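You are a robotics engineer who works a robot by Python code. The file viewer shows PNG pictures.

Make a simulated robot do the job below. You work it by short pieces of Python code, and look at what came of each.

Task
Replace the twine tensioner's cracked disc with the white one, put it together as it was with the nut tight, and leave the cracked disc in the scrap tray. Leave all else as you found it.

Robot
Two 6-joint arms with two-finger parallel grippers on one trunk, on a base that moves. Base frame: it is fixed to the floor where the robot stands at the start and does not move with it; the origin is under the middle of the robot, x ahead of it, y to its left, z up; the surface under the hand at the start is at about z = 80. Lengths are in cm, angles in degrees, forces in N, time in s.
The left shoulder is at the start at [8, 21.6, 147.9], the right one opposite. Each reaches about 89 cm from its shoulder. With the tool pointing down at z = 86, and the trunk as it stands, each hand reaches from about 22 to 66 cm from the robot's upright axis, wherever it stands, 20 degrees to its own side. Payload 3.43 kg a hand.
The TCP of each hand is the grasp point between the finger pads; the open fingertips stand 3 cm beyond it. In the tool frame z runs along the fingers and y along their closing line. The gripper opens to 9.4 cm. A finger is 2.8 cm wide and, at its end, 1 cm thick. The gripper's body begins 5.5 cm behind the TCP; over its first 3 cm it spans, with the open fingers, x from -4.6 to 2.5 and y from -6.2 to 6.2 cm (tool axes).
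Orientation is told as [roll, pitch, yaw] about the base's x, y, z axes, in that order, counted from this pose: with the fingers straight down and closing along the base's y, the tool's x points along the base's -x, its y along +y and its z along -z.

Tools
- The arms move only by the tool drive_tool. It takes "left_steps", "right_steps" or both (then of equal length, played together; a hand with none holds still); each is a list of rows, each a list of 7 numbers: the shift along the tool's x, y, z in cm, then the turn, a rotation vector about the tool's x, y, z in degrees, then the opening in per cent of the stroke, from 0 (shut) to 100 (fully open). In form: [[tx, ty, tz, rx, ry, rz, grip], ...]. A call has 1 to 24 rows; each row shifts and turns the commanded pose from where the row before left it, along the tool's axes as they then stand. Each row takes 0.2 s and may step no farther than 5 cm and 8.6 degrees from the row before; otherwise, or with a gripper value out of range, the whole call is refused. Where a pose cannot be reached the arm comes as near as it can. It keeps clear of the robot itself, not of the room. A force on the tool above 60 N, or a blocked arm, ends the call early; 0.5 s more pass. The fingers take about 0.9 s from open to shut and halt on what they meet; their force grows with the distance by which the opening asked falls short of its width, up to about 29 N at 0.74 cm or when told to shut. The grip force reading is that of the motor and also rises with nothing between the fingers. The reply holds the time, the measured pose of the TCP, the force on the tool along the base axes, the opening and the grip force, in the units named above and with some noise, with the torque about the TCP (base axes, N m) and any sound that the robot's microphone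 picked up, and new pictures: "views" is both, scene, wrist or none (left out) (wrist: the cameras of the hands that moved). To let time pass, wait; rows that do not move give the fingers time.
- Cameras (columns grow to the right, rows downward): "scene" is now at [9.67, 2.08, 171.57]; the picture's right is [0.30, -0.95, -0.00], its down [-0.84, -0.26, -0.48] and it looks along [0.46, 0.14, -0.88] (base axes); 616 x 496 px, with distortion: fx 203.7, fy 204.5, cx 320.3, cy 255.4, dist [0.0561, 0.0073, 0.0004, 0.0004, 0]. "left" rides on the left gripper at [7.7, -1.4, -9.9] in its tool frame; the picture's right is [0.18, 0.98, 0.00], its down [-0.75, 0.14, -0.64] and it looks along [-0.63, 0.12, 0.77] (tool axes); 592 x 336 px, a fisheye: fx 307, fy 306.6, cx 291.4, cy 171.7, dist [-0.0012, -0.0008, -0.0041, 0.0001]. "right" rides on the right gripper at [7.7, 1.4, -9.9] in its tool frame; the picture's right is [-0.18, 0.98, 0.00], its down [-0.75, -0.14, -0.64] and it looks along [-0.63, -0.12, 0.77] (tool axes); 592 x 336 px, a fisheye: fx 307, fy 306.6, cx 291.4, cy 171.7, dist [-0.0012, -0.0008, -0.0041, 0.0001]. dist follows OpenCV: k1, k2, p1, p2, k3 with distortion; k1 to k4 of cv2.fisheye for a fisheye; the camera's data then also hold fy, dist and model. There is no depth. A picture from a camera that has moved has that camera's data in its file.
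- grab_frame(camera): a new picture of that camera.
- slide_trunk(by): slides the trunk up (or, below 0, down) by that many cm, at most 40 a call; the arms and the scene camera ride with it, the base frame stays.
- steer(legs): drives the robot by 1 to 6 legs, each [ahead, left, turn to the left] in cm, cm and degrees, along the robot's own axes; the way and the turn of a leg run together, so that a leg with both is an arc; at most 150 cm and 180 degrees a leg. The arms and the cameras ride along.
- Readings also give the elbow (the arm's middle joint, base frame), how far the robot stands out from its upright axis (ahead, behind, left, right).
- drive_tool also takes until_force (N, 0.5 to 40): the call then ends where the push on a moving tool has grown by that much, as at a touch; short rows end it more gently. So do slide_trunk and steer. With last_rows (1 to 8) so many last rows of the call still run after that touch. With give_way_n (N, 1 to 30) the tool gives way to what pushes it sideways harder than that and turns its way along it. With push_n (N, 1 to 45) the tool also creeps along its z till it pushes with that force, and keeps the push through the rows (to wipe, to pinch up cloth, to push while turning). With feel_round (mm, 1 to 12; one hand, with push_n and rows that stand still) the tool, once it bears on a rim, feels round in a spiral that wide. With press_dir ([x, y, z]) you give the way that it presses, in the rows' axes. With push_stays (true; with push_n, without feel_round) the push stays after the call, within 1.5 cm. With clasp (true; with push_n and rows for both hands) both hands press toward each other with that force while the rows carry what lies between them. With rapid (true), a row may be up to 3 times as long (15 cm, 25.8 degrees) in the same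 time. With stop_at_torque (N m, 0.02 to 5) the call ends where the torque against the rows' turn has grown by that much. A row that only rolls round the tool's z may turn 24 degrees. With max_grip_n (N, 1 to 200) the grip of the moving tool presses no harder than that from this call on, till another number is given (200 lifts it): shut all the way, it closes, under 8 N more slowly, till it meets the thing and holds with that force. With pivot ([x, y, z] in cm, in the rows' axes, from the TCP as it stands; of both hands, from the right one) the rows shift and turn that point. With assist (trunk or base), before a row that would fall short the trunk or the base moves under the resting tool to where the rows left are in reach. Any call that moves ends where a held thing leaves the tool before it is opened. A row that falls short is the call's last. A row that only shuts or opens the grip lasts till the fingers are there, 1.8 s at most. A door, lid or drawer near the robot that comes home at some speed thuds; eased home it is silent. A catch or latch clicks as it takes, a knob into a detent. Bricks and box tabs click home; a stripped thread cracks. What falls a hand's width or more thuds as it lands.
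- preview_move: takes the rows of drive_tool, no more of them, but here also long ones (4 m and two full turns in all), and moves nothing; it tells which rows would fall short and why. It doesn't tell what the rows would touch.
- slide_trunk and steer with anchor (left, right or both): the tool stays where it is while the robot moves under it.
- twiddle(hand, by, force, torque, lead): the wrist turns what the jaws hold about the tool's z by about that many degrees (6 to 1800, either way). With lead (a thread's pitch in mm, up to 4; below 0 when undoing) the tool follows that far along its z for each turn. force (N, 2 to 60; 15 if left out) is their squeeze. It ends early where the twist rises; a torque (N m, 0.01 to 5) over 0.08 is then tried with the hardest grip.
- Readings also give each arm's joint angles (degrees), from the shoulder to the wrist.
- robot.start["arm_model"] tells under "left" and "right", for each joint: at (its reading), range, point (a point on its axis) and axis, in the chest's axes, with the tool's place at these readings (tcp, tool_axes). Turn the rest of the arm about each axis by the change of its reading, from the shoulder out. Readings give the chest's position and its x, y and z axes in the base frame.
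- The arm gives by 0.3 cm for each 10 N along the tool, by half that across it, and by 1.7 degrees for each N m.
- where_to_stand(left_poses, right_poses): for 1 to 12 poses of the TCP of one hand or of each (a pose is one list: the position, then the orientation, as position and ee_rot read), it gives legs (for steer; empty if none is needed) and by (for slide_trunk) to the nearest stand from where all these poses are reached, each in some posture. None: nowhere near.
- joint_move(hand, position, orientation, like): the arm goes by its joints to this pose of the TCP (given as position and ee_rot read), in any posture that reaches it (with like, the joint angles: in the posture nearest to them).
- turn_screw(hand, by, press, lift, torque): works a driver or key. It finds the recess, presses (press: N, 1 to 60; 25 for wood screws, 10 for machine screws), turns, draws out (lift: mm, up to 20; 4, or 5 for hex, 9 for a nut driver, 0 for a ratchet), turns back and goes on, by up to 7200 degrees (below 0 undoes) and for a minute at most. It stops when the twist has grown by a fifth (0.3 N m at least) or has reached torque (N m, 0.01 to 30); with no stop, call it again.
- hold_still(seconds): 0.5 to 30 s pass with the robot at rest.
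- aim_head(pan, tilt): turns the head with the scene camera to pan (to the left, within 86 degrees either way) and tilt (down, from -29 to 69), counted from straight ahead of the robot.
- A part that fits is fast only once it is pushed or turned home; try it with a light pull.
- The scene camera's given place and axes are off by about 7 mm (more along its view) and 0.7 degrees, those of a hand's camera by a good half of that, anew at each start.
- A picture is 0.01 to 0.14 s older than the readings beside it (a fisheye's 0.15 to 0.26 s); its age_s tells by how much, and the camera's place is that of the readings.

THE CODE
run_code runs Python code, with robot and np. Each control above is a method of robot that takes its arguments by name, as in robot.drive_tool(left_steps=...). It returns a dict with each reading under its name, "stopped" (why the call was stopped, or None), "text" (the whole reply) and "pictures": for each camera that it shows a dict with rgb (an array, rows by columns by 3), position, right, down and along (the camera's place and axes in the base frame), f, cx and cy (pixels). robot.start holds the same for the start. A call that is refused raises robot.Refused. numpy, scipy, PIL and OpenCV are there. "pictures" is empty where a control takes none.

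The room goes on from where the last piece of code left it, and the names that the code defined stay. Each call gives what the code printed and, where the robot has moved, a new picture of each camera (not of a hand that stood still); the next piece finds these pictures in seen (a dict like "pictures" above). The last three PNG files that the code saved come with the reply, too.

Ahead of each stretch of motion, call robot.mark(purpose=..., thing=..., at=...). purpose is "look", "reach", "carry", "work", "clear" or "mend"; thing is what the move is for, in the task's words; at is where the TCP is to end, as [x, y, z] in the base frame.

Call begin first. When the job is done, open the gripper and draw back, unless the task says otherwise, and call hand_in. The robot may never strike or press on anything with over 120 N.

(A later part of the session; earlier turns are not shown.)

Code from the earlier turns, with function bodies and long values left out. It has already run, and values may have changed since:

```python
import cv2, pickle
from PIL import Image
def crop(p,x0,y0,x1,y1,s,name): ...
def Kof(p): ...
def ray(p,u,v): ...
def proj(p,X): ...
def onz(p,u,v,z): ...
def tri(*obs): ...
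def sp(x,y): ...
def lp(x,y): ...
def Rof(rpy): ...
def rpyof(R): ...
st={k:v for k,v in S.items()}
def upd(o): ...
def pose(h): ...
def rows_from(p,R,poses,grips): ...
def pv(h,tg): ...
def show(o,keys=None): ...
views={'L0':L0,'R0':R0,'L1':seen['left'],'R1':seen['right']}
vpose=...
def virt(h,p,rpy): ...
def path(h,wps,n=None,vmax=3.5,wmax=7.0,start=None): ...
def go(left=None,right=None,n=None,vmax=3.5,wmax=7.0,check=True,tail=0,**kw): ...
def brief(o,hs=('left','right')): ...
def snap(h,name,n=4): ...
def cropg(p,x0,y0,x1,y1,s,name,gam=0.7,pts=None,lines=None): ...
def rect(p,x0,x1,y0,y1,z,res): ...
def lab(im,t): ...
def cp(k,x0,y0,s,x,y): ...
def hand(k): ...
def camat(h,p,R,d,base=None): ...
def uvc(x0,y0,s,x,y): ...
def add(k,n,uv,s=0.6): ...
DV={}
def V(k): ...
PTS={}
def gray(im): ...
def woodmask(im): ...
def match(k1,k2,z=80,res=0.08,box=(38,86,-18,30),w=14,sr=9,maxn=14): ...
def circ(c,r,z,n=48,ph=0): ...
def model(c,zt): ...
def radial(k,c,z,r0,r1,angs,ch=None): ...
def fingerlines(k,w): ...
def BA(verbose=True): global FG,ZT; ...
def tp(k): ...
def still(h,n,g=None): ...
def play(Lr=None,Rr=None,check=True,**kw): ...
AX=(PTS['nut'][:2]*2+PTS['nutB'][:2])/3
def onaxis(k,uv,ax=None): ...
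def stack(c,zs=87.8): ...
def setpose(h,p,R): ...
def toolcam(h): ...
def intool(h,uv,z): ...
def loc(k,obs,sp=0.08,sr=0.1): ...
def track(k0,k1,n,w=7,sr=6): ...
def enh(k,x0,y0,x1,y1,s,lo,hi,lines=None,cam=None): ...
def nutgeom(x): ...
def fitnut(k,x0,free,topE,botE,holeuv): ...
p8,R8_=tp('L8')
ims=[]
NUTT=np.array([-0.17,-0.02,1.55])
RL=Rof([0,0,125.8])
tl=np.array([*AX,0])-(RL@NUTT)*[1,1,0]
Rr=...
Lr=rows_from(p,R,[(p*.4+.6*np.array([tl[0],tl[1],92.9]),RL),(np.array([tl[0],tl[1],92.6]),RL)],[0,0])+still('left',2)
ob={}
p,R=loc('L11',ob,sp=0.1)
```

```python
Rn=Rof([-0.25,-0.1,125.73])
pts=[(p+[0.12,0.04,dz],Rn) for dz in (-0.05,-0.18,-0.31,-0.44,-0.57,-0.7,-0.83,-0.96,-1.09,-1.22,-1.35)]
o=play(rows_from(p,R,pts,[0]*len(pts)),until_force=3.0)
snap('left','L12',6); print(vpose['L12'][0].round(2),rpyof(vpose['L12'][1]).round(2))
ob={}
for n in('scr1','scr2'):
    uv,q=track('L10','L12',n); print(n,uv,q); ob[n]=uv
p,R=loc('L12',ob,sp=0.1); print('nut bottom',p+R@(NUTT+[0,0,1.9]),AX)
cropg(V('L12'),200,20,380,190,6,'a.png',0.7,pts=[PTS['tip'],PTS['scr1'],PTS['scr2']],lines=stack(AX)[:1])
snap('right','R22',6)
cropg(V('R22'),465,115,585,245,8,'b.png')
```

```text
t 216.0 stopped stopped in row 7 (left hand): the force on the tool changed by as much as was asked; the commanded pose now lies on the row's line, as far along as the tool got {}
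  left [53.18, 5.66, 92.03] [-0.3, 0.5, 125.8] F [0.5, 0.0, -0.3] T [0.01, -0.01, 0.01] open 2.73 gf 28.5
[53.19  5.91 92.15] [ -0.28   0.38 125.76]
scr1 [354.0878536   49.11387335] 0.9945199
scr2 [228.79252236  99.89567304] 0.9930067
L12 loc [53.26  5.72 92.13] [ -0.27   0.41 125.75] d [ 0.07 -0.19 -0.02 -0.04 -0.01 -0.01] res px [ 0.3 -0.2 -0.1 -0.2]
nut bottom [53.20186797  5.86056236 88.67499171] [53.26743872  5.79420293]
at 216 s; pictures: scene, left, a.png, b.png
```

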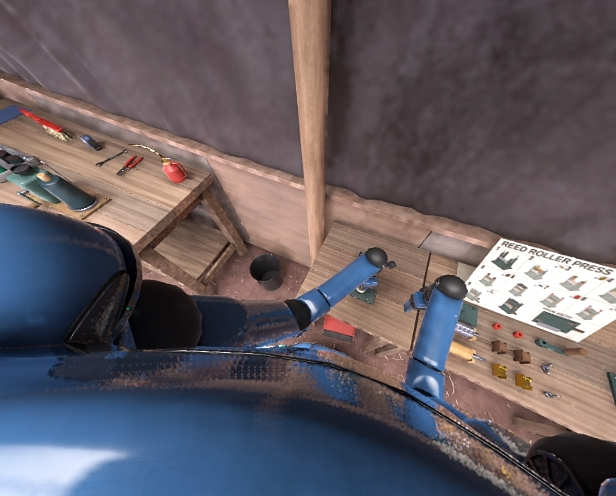

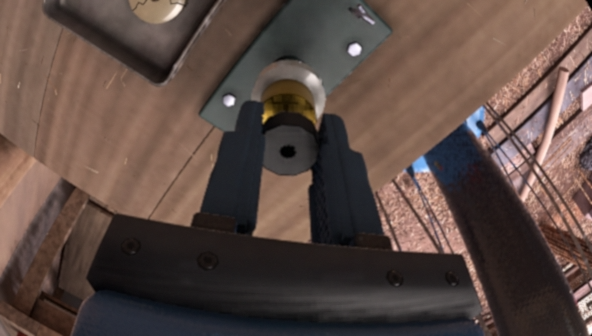

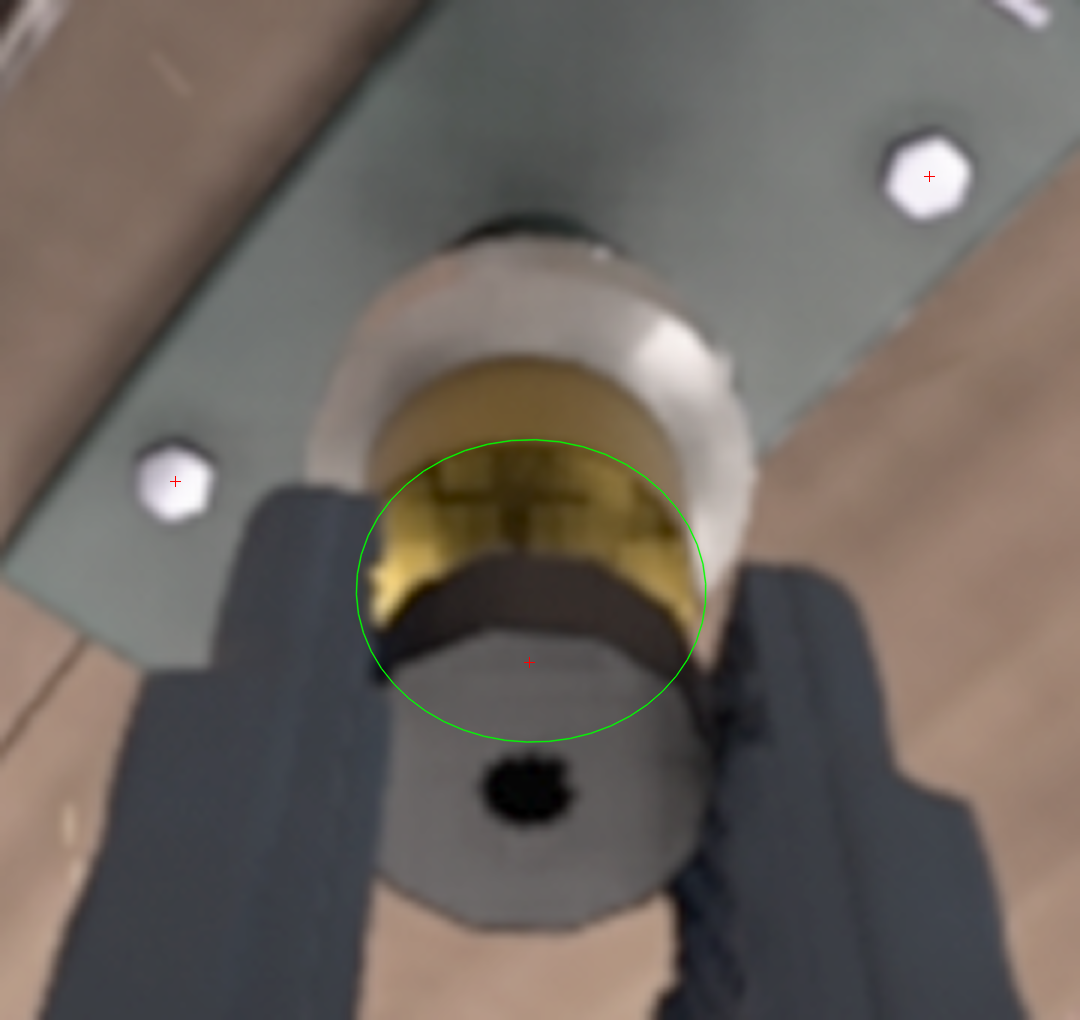

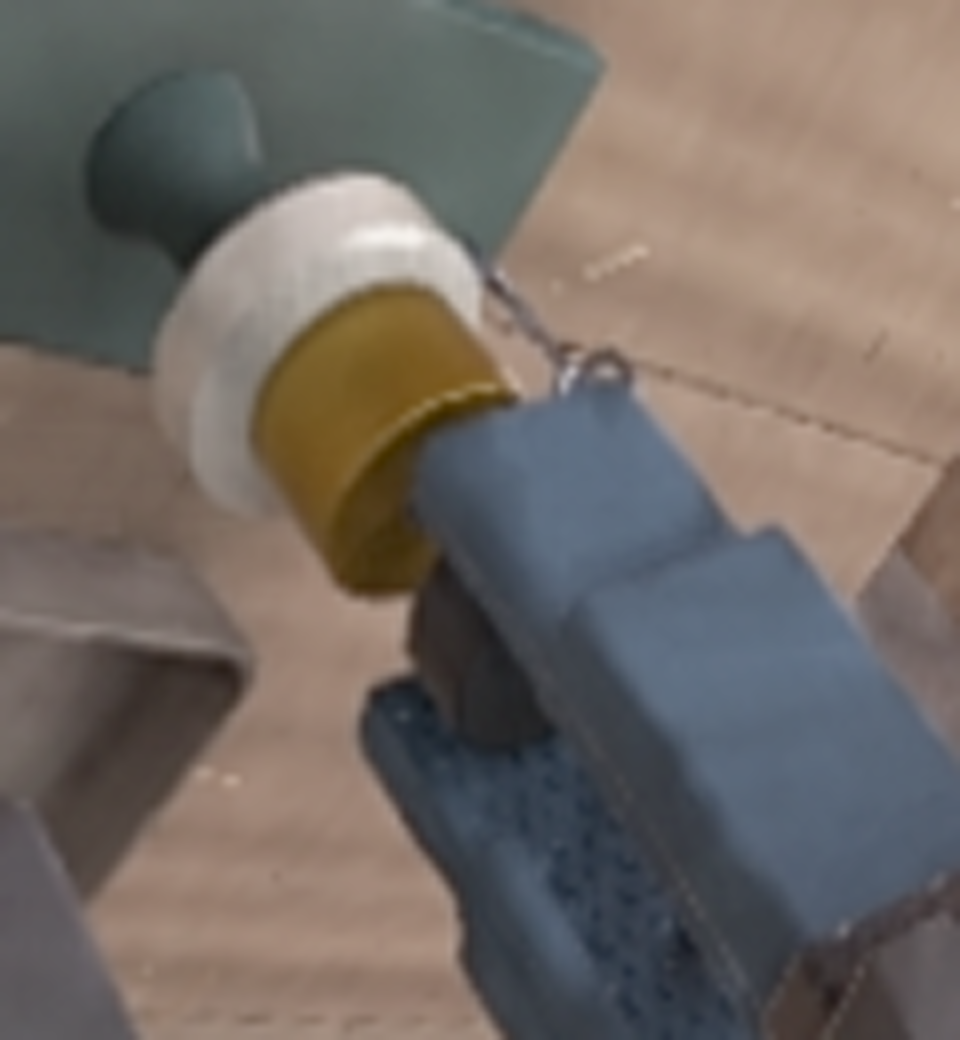

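```python
Rn=Rof([-0.1,0.15,125.75])
pts=[(p+[0.05,-0.06,dz],Rn) for dz in (0,-0.1,-0.2,-0.3,-0.4,-0.5,-0.6,-0.7,-0.8)]
o=play(rows_from(p,R,pts,[0]*len(pts)),until_force=4.0)
def locL(name):
    snap('left',name,6); ob={}
    for n in('scr1','scr2'):
        uv,q=track('L10',name,n); ob[n]=uv
    p,R=loc(name,ob,sp=0.1); print('nut bottom',(p+R@(NUTT+[0,0,1.9])).round(2),AX.round(2)); return p,R
p,R=locL('L13')
cropg(V('L13'),200,20,380,190,6,'a.png',0.7,pts=[PTS['tip'],PTS['scr1'],PTS['scr2']],lines=stack(AX)[:1])
```

```text
t 217.1 stopped stopped in row 3 (left hand): the force on the tool changed by as much as was asked; the commanded pose now lies on the row's line, as far along as the tool got {}
  left [53.03, 5.84, 92.1] [0.2, 0.1, 125.7] F [1.0, 0.2, 0.5] T [0.02, 0.03, -0.02] open 2.73 gf 28.5
L13 loc [53.22  5.68 92.16] [  0.25  -0.22 125.75] d [-0.05 -0.15  0.01 -0.03  0.01 -0.01] res px [ 0.3 -0.  -0.1 -0.1]
nut bottom [53.11  5.83 88.71] [53.27  5.79]
at 217 s; pictures: scene, a.png
```

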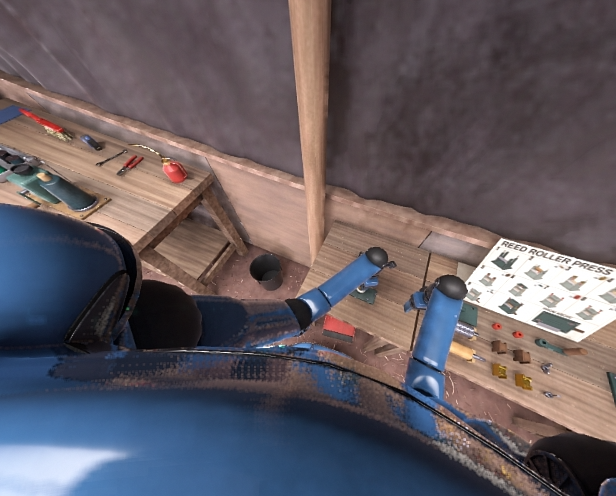

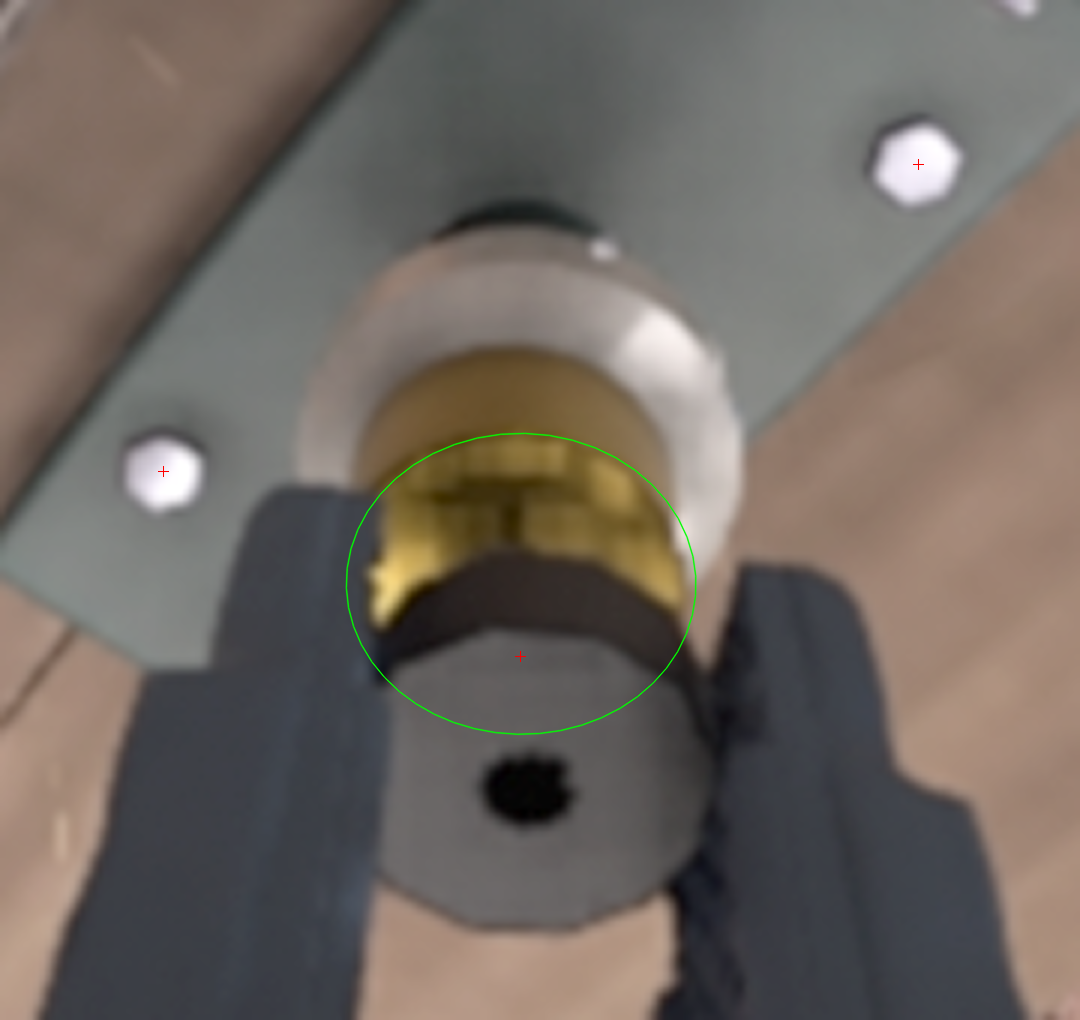

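```python
d=R.T@np.array([0.13,-0.03,0]); 
o=play([[float(d[0]),float(d[1]),0,0,0,0,0]]+still('left',5),push_n=5)
print(o['text'][-500:]); print(o.get('left_mean force'))
p,R=locL('L14')
cropg(V('L14'),200,20,380,190,6,'a.png',0.7,pts=[PTS['tip'],PTS['scr1'],PTS['scr2']],lines=stack(AX)[:1])
```

```text
t 218.4 stopped None {}
  left [53.19, 5.68, 91.74] [0.0, 0.0, 125.8] F [-2.4, 1.0, 5.6] T [-0.01, 0.02, 0.02] open 2.73 gf 28.2
ue: [0.0, -0.02, 0.0]
right_opening: 6.53
right_grasp_force: 0.1
right_joint angles: [8.6, -3.0, 0.0, 106.9, 0.0, -104.1, -23.6]
right_elbow: [21.74, -18.0, 111.57]
left joints allow a turn about the tool's z of: [320.0, -20.0]
trunk travel left (down, up): [-81.0, 3.0]
robot x, y, heading: [7.15, 0.9, 13.0]
stands out: [52.9, 40.3, 34.6, 34.0]
chest position: [6.84, 0.79, 147.84]
chest axes: [[0.9738, 0.2272, 0.0004], [-0.2272, 0.9738, -0.0001], [-0.0005, 0.0, 1.0]]
head pan, tilt: [17.4, 61.0]
[-0.73, 0.56, 2.27]
L14 loc [53.45  5.62 91.78] [ 1.0000e-01 -2.7000e-01  1.2567e+02] d [-0.01 -0.1  -0.   -0.01  0.    0.01] res px [ 0.1 -0.2  0.   0.1]
nut bottom [53.35  5.78 88.33] [53.27  5.79]
at 218 s; pictures: scene, left, a.png
```

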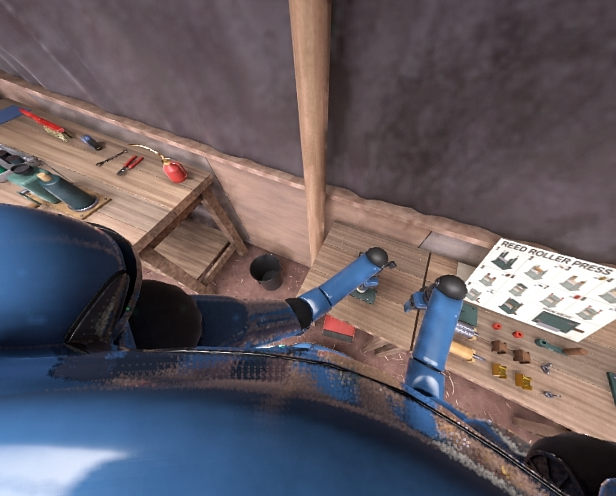

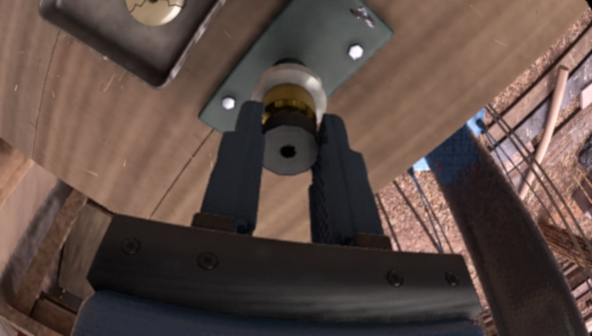

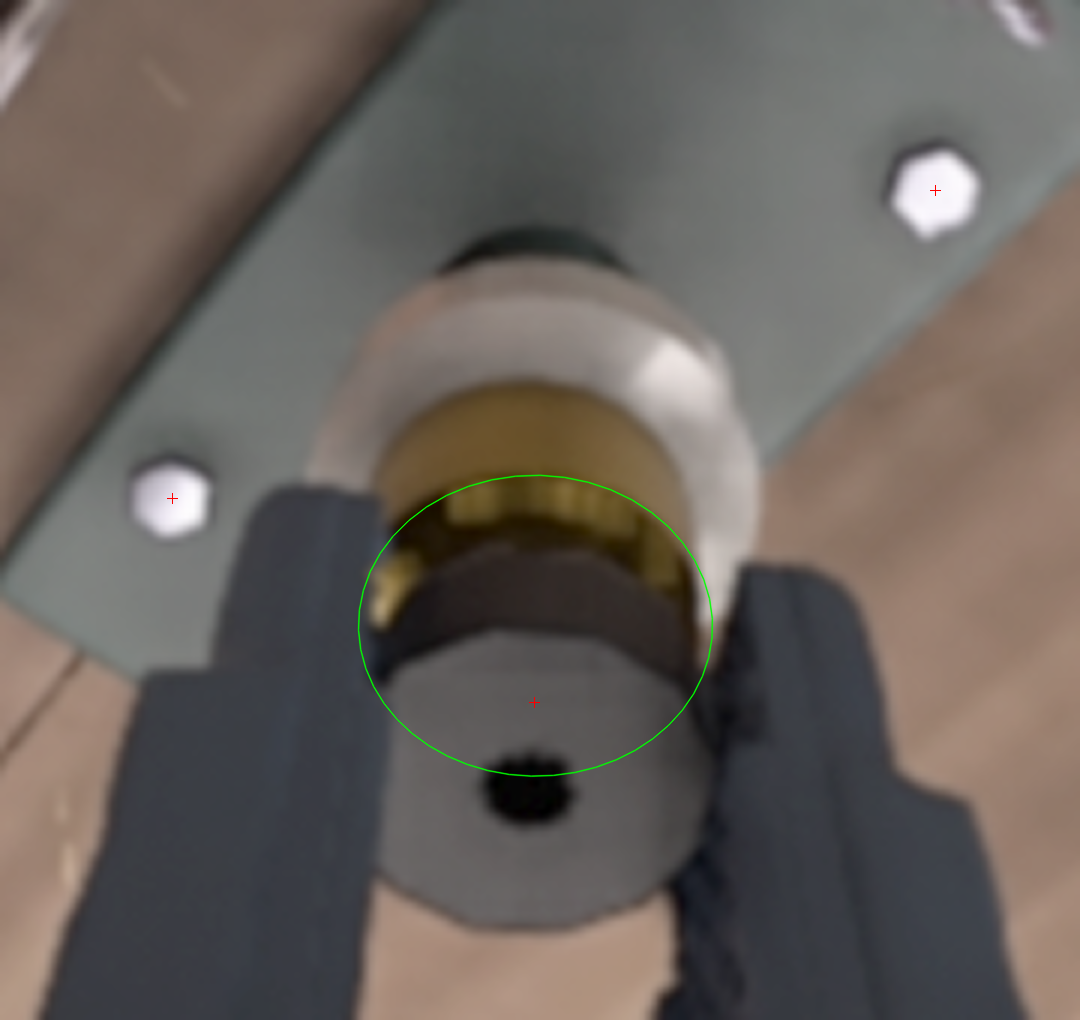

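```python
robot.mark(purpose='work',thing="twine tensioner's nut",at=[53.27,5.79,91.7])
d=R.T@np.array([-0.05,0.02,0])
rows=[[float(d[0]),float(d[1]),0,0,0,6,0]]+[[0,0,0,0,0,12,0]]+[[0,0,0,0,0,16,0]]*17+[[0,0,0,0,0,10,0]]+still('left',2)
try:
    o=play(rows,check=False,push_n=4,pivot=[-0.19,0.0,0],stop_at_torque=0.15)
    print(o.get('left_mean force'),o['left_joint angles'])
    snap('left','L15',6); print(vpose['L15'][0].round(2),rpyof(vpose['L15'][1]).round(2))
    cropg(V('L15'),200,20,380,190,6,'a.png',0.7,pts=[PTS['scr1'],PTS['scr2']],lines=stack(AX)[:1])
except robot.Refused as e: print('refused',e)
```

```text
t 223.0 stopped None {}
  left [53.3, 5.81, 91.71] [0.4, 0.0, -174.3] F [-0.4, -0.7, 4.5] T [-0.03, 0.02, 0.01] open 2.73 gf 27.6
[0.37, -0.23, 3.87] [-35.3, 18.7, 0.0, 73.4, 0.3, -91.9, -152.0]
[53.42  6.05 91.7 ] [   0.29   -0.32 -174.24]
at 223 s; pictures: scene, left, a.png
```

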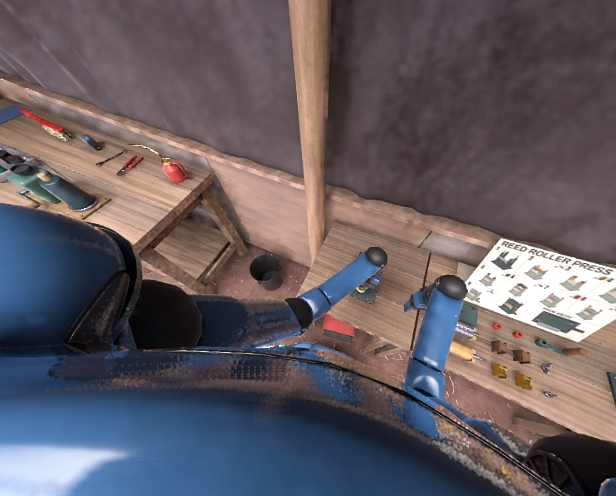

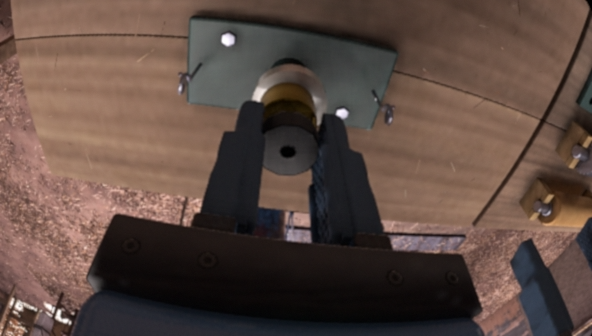

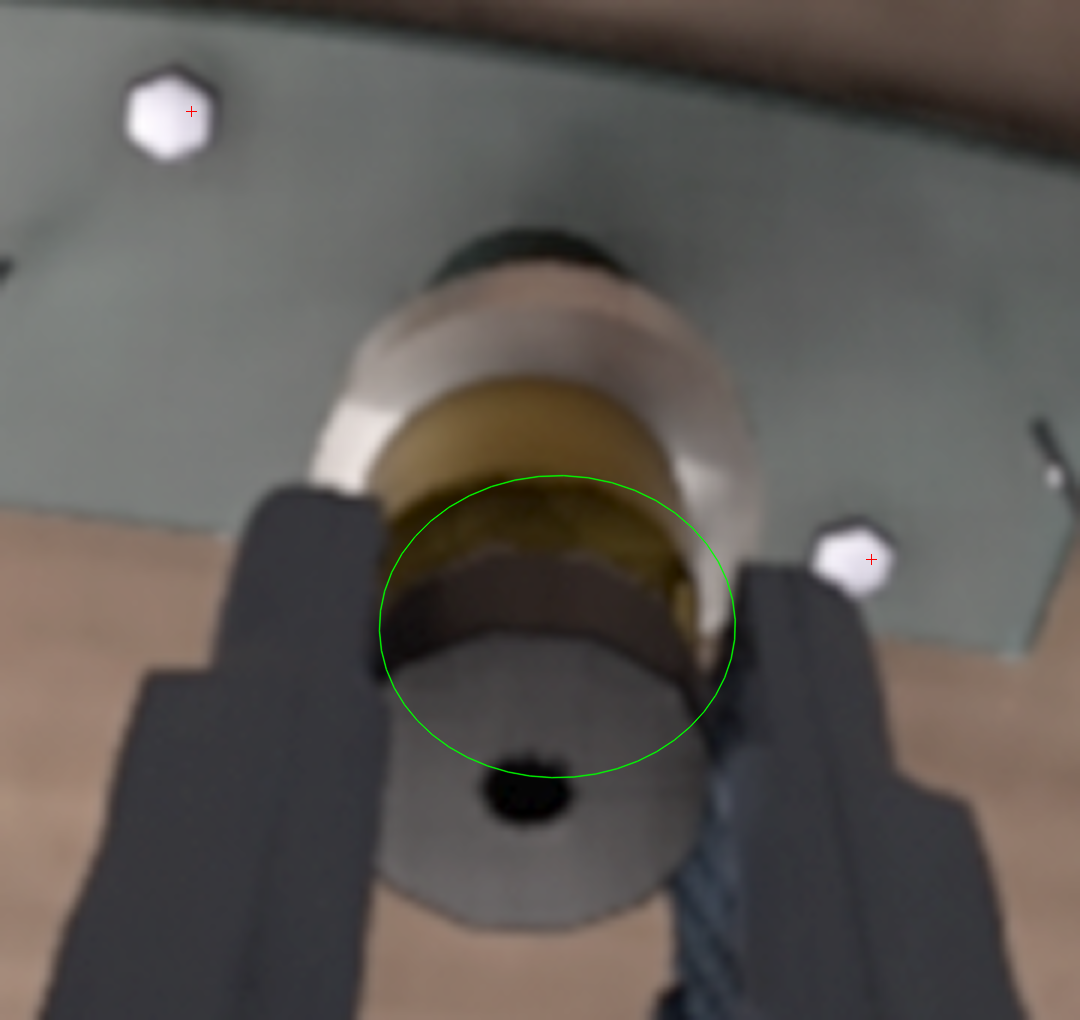

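```python
o=play([[0,0,-0.12,0,0,0,0],[0,0,-0.12,0,0,0,0]]+still('left',2),check=False)
print(o.get('left_mean force'))
snap('left','L16',6)
p,R=loc('L15',{'scr2':uvc(200,20,6,170,116),'scr1':uvc(200,20,6,852,561)},sp=0.1)
print('axis in tool',R.T@(np.array([*AX,89.5])-p))
a=gray(views['L15']['rgb'])[10:110,170:420]; b=gray(views['L16']['rgb'])[10:110,170:420]; print(cv2.phaseCorrelate(a,b))
```

```text
t 223.9 stopped None {}
  left [53.3, 5.81, 91.72] [0.4, 0.0, -174.2] F [2.0, -2.8, -1.4] T [-0.03, 0.0, -0.05] open 2.73 gf 28.1
[1.3, -2.25, -1.68]
L15 loc [53.52  5.85 91.69] [   0.33   -0.31 -174.24] d [ 0.1  -0.2  -0.01 -0.04 -0.02 -0.01] res px [ 0.2 -0.1  0.2  0.1]
axis in tool [-0.24710635  0.02058796  2.19037161]
((-0.0683266243976135, -0.002640495055466374), 0.9581023151016236)
at 224 s; pictures: scene
```

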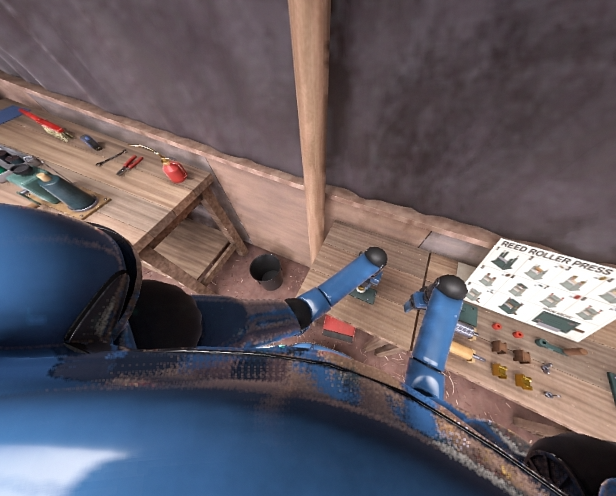

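```python
def back(shift=(0,0,0),deg=300):
    n=int((deg-12)//24); rest=deg-8-24*n
    return [[0,0,0,0,0,0,41],[*map(float,shift),0,0,-8,41]]+[[0,0,0,0,0,-24,41]]*n+[[0,0,0,0,0,-float(rest),41]]
o=play(back((-0.21,0.03,0.05))+still('left',2,36),check=False)
snap('left','L17',6); ob={}
for n in('scr1','scr2'):
    uv,q=track('L10','L17',n); ob[n]=uv; print(q)
p,R=loc('L17',ob,sp=0.1); print('axis in tool',R.T@(np.array([*AX,89.5])-p))
cropg(V('L17'),200,40,380,210,6,'a.png',0.7,pts=[[*AX,89.71+.1*i] for i in range(0,7,2)]+[PTS['scr1'],PTS['scr2']])
```

```text
t 228.6 stopped None {}
  left [52.98, 5.64, 91.57] [0.3, 0.0, 125.8] F [-0.2, -0.2, -0.1] T [0.0, 0.0, 0.0] open 3.4 gf 0.1
0.99010944
0.9803194
L17 loc [53.2   5.65 91.63] [ 1.600e-01 -1.200e-01  1.258e+02] d [ 0.1  -0.2   0.   -0.03 -0.02  0.01] res px [ 0.3 -0.4 -0.2  0. ]
axis in tool [-0.07240574 -0.14413179  2.13160716]
at 229 s; pictures: scene, left, a.png
```

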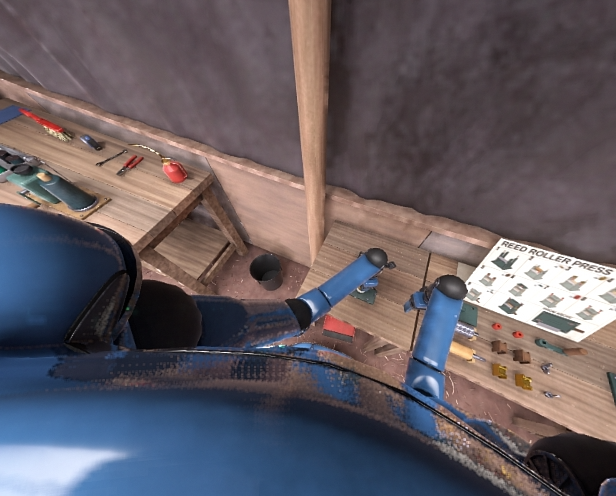

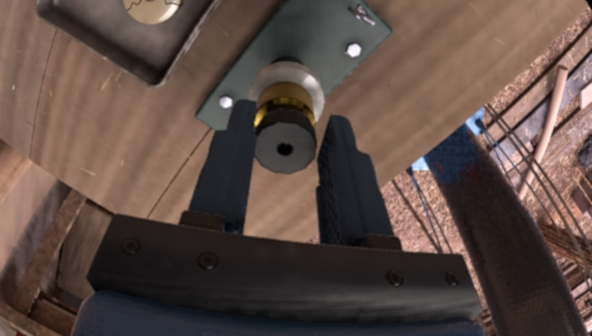

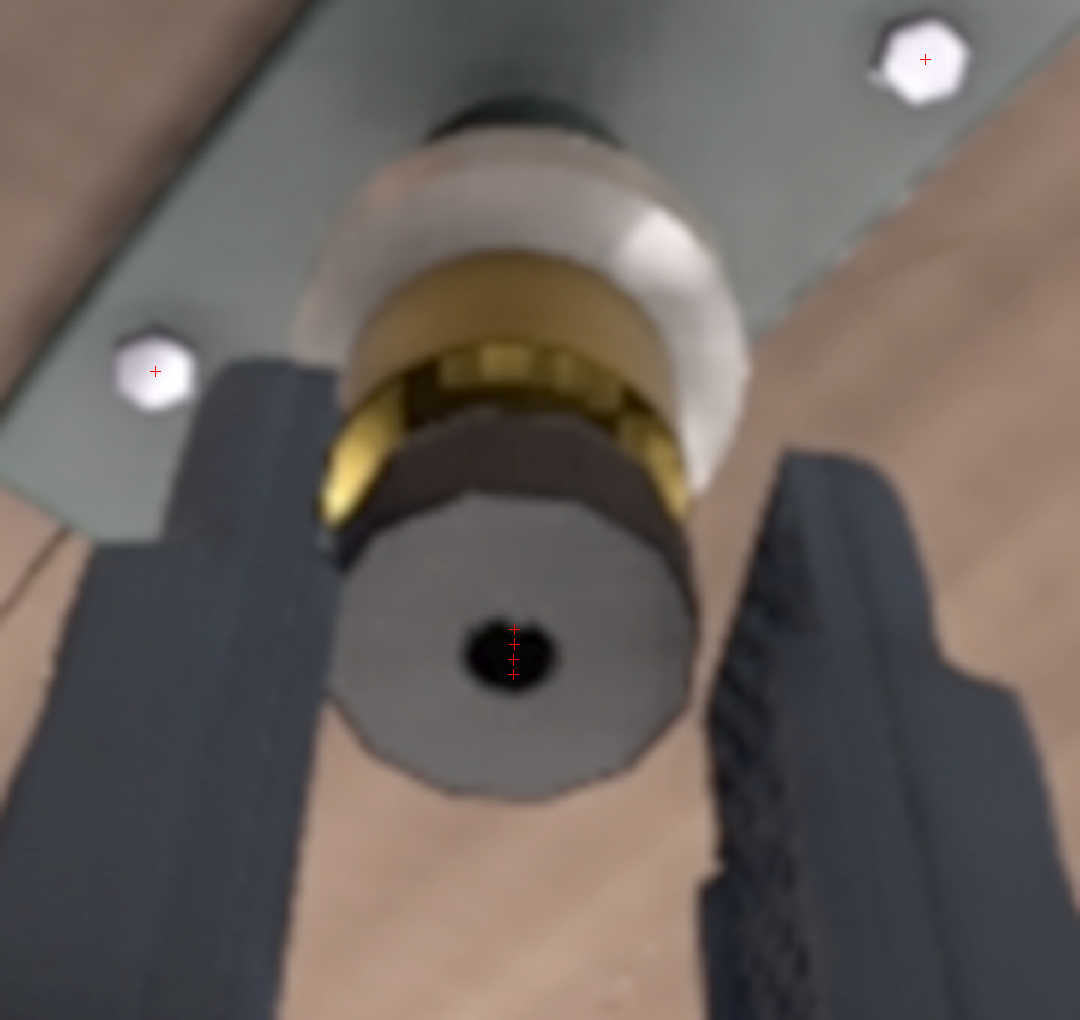

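```python
total=300
def stroke(step=18,stop=0.12):
    global total
    j0=st['left_joint angles'][6]
    n=int((300-24)//step); rest=300-8-16-step*n
    rows=[[0,0,0,0,0,8,0]]+[[0,0,0,0,0,step,0]]*n+[[0,0,0,0,0,r,0] for r in ([rest] if rest>0 else [])]+[[0,0,0,0,0,10,0],[0,0,0,0,0,6,0]]
    o=play(rows,check=False,push_n=2.5,stop_at_torque=stop)
    total+=j0-o['left_joint angles'][6]; print('total',total); return o
o=play([[-0.02,-0.11,0,0,0,0,34],[0,0,0,0,0,0,0]],check=False)
o=stroke()
if not o['stopped']:
    o=play(back()+[[0,0,0,0,0,0,0]],check=False)
    o=stroke()
snap('left','L18',6)
cropg(V('L18'),200,20,380,190,6,'a.png',0.7,pts=[PTS['scr1'],PTS['scr2']])
```

```text
t 229.5 stopped None {}
  left [53.2, 5.77, 91.7] [0.3, 0.0, 125.8] F [-1.2, -0.6, -0.3] T [-0.05, 0.05, -0.03] open 2.85 gf 29.0
t 233.7 stopped None {}
  left [53.13, 5.83, 91.55] [0.2, -0.1, -174.1] F [-2.0, -1.3, 3.1] T [-0.05, 0.05, 0.06] open 2.85 gf 28.4
total 600.1
t 238.6 stopped None {}
  left [53.21, 5.81, 91.4] [0.2, -0.1, 126.2] F [-2.3, -1.5, 1.6] T [-0.07, 0.09, 0.01] open 2.86 gf 28.6
t 242.8 stopped None {}
  left [53.17, 5.82, 91.41] [0.2, -0.1, -174.2] F [-1.1, -1.1, 4.1] T [0.0, -0.01, 0.01] open 2.86 gf 29.1
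total 900.4000000000001
at 243 s; pictures: scene, left, a.png
```

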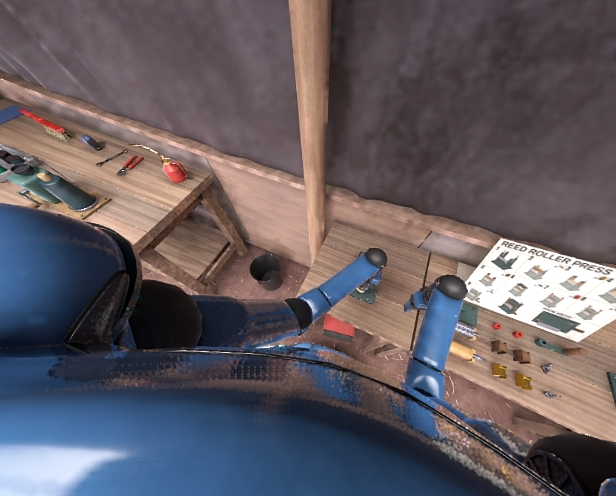

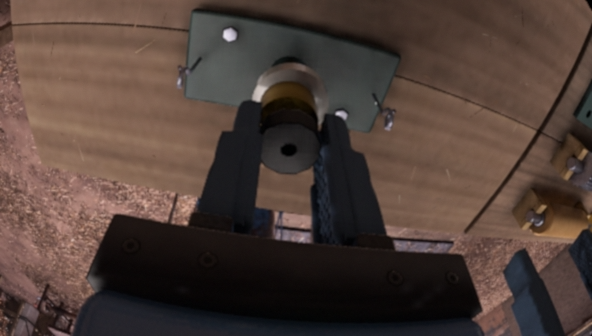

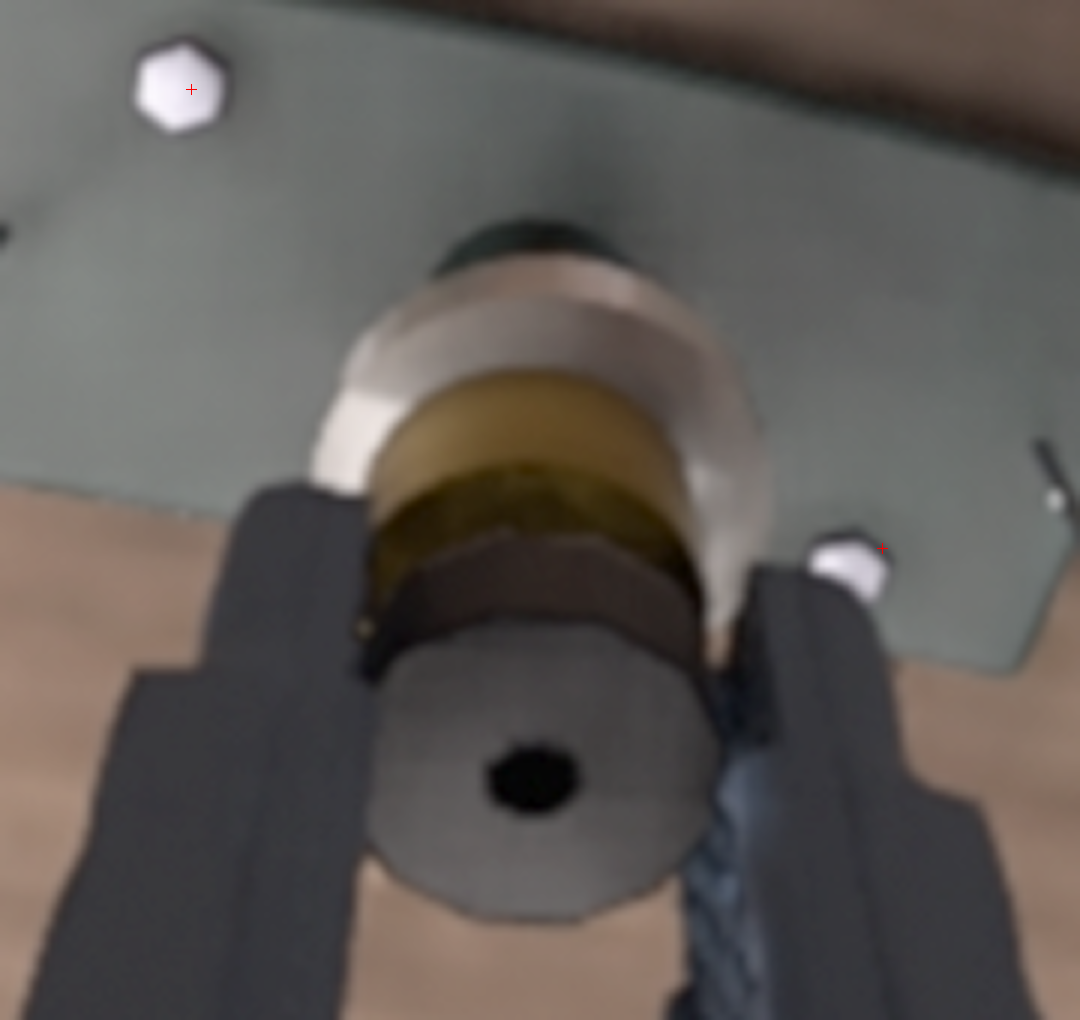

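```python
for i in range(2):
    o=play(back((-0.02,0.01,-0.11))+[[0,0,0,0,0,0,0]],check=False)
    o=stroke()
    if o['stopped']: break
snap('right','R23',6); snap('left','L19',6)
cropg(V('R23'),465,115,585,245,8,'b.png')
cropg(V('L19'),200,20,380,190,6,'a.png',0.7)
```

```text
t 247.1 stopped None {}
  left [53.2, 5.76, 91.43] [0.0, 0.1, 126.1] F [-1.4, -0.3, -0.3] T [-0.06, 0.06, -0.01] open 2.7 gf 29.1
t 251.3 stopped None {}
  left [53.17, 5.8, 91.05] [0.2, -0.1, -174.4] F [-1.9, -1.8, 1.2] T [-0.3, -0.16, 0.01] open 2.7 gf 28.7
total 1200.9
t 255.8 stopped None {}
  left [53.08, 5.94, 91.19] [0.0, 0.2, 125.8] F [-1.1, -0.4, -0.7] T [-0.02, -0.01, -0.01] open 2.86 gf 29.0
t 260.1 stopped None {}
  left [53.11, 5.67, 91.12] [0.1, -0.1, -174.2] F [-1.8, -2.4, 2.4] T [0.01, 0.0, 0.03] open 2.86 gf 28.7
total 1501.0
at 260 s; pictures: scene, b.png, a.png
```

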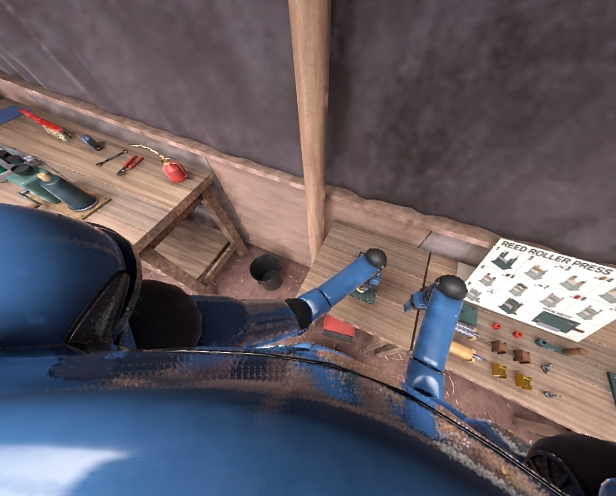

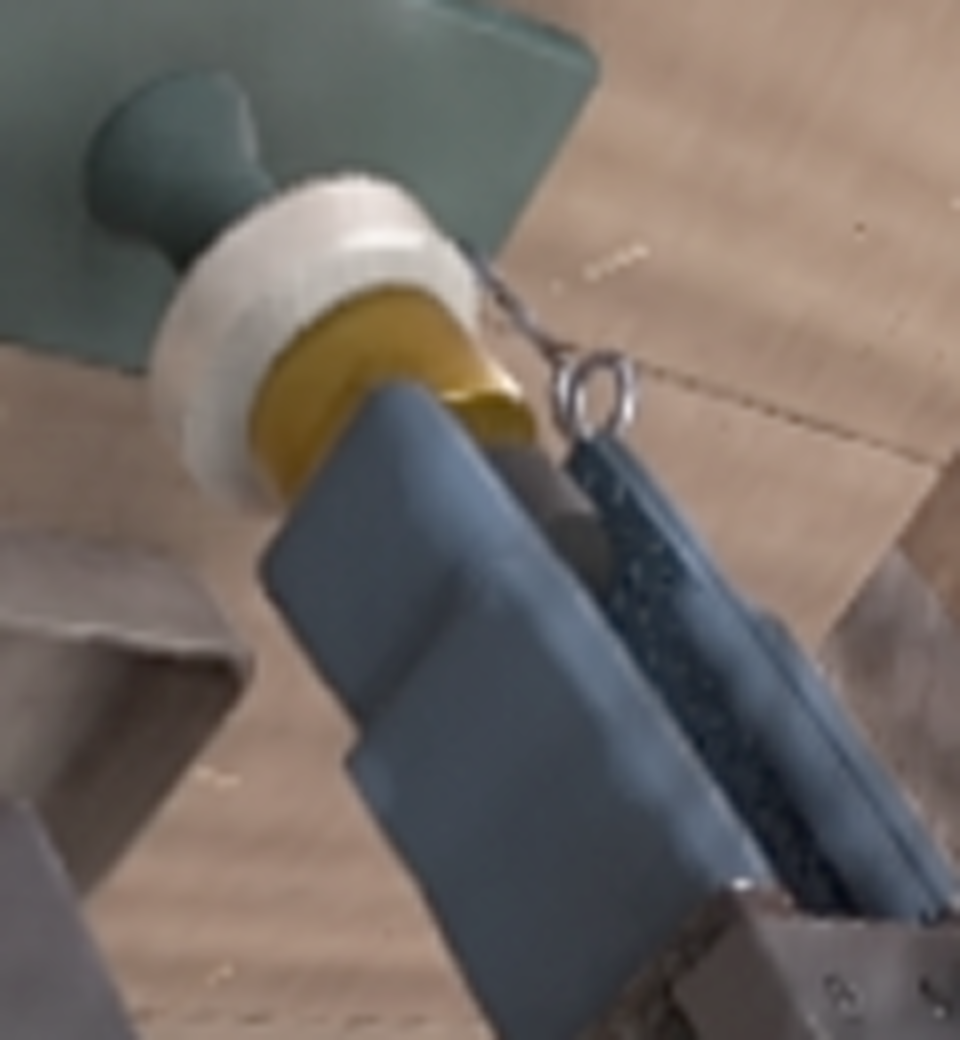

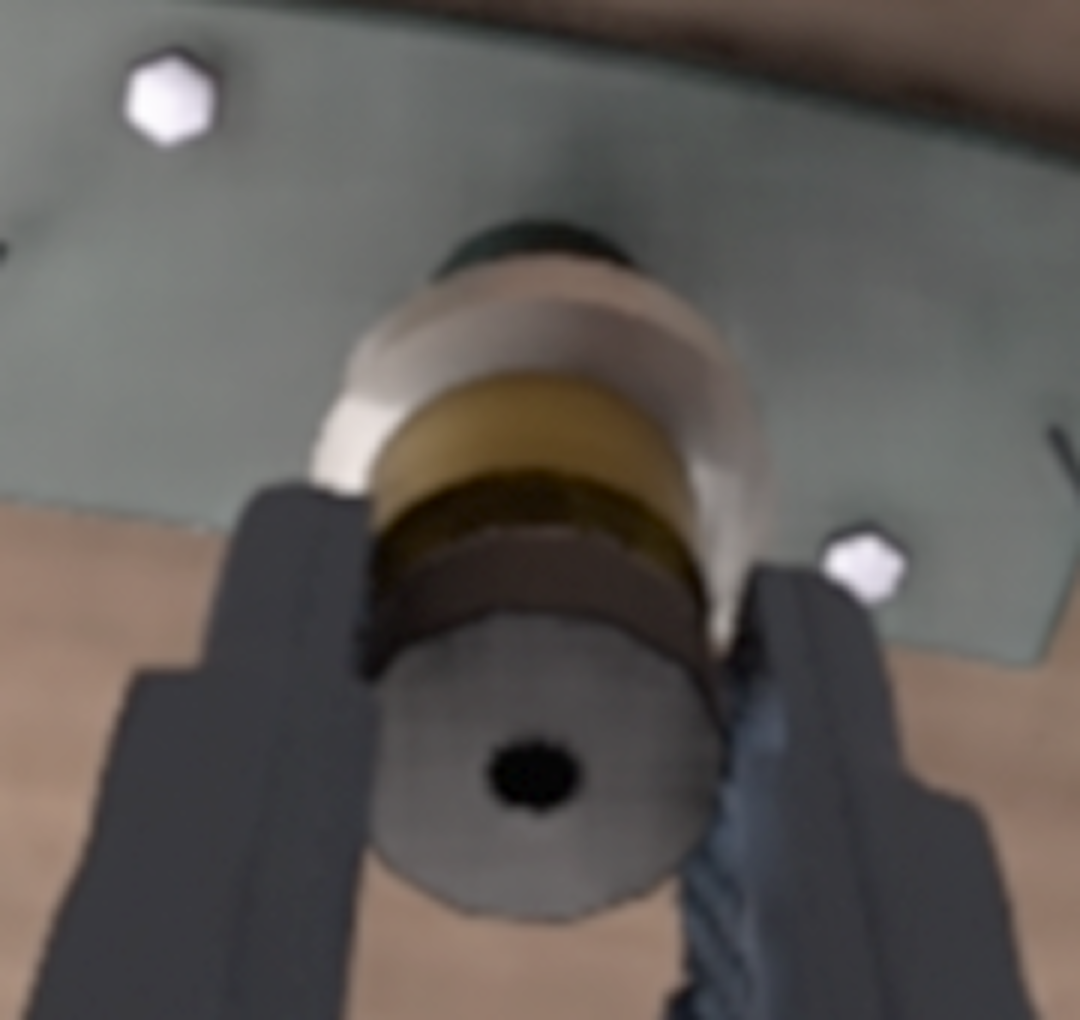

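```python
def slow(stop=0.08,step=11,n=22):
    global total
    j0=st['left_joint angles'][6]
    o=play([[0,0,0,0,0,6,0]]+[[0,0,0,0,0,step,0]]*n+[[0,0,0,0,0,4,0]],check=False,push_n=2,stop_at_torque=stop)
    total+=j0-o['left_joint angles'][6]; print('total',total); return o
o=play(back((-0.02,0.02,-0.28))+[[0,0,0,0,0,0,0]],check=False)
o=slow(step=12.2,n=22)
snap('left','L20',6)
cropg(V('L20'),200,20,380,190,6,'a.png',0.7)
```

```text
t 264.7 stopped None {}
  left [53.27, 5.84, 91.42] [-0.1, 0.1, 126.2] F [-0.2, -1.5, 0.8] T [-0.05, 0.0, 0.02] open 2.88 gf 29.1
t 270.3 stopped stopped in row 24 (left hand): the torque grew by the amount asked; the commanded pose is now the measured one {}
  left [53.22, 5.7, 91.24] [0.0, 0.0, -152.4] F [0.0, -1.4, 0.3] T [0.04, -0.01, -0.08] open 2.88 gf 29.7
total 1779.3
at 270 s; pictures: scene, left, a.png
```

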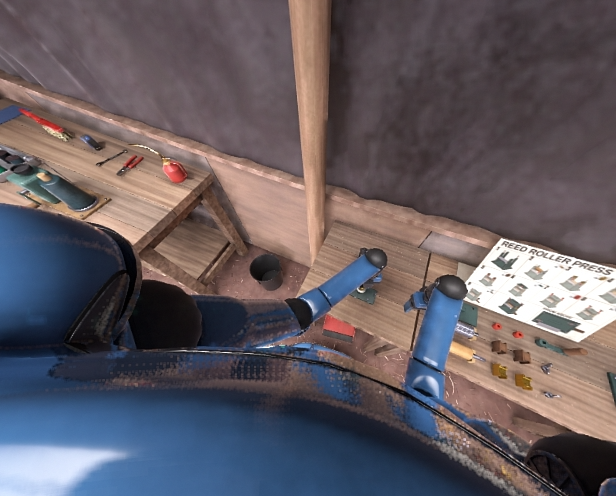

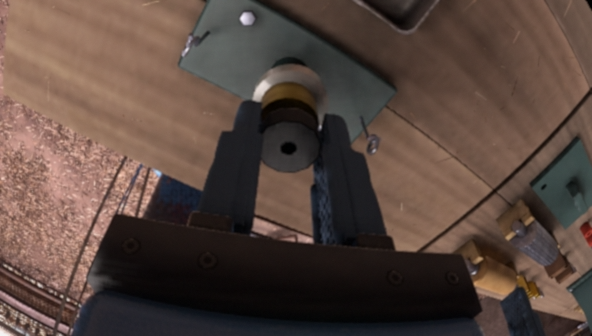

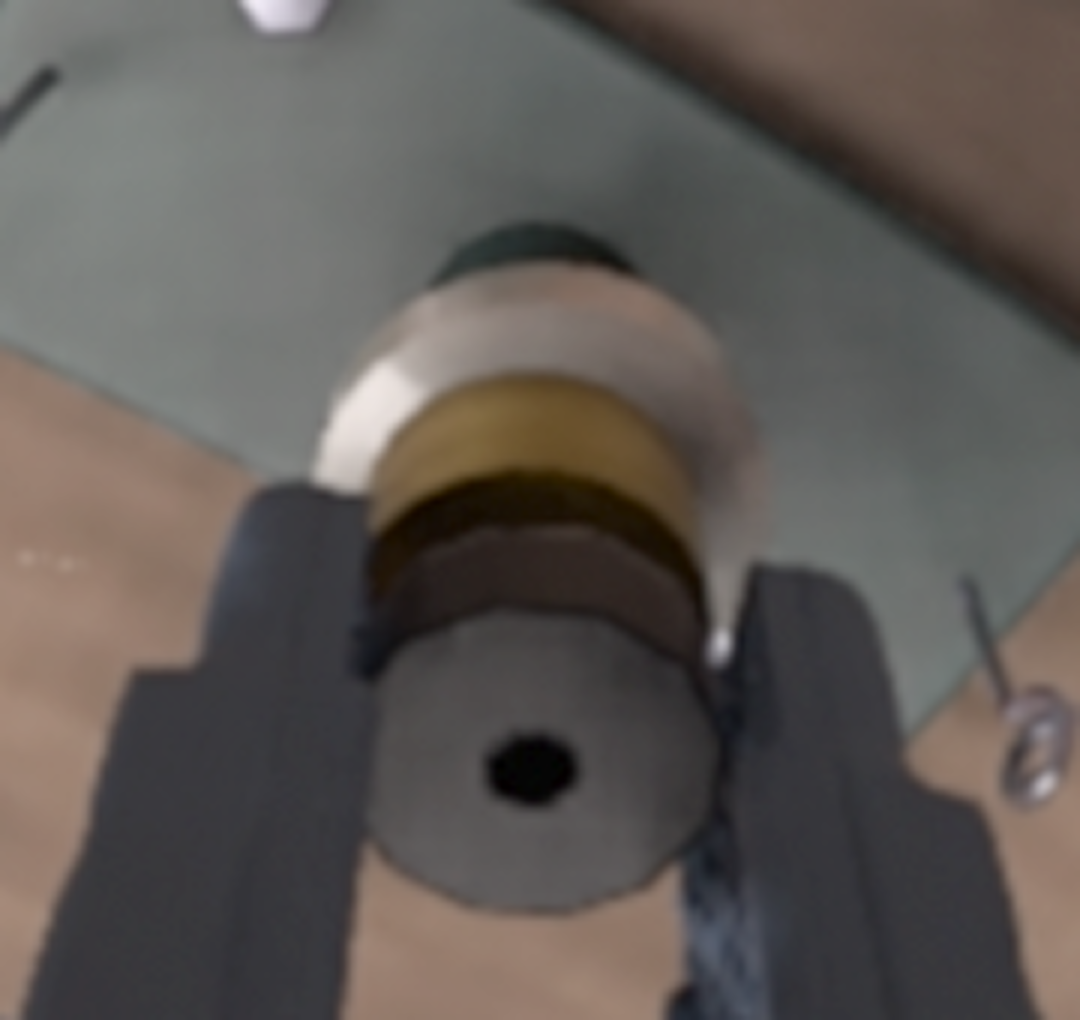

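```python
j0=st['left_joint angles'][6]
o=play([[0,0,0,0,0,1.6,0]]*22,check=False,stop_at_torque=0.36)
print(o['left_joint angles'][6]-j0, o['text'][-300:])
snap('left','L21',6)
Image.fromarray(np.hstack([enh('L20',250,100,330,185,8,0,130),enh('L21',250,100,330,185,8,0,130)])).save('a.png')
```

```text
t 276.6 stopped None {}
  left [53.24, 5.73, 91.22] [0.2, 0.0, 173.3] F [-0.3, -0.8, 1.3] T [-0.04, -0.04, 0.26] open 2.72 gf 29.0
-34.599999999999994 ool's z of: [0.0, -330.0]
trunk travel left (down, up): [-81.0, 3.0]
robot x, y, heading: [7.15, 0.9, 13.0]
stands out: [56.3, 40.3, 34.6, 34.0]
chest position: [7.0, 0.81, 147.84]
chest axes: [[0.9738, 0.2273, -0.0001], [-0.2273, 0.9738, 0.0001], [0.0001, -0.0001, 1.0]]
head pan, tilt: [17.4, 61.0]
at 277 s; pictures: scene, left, a.png
```

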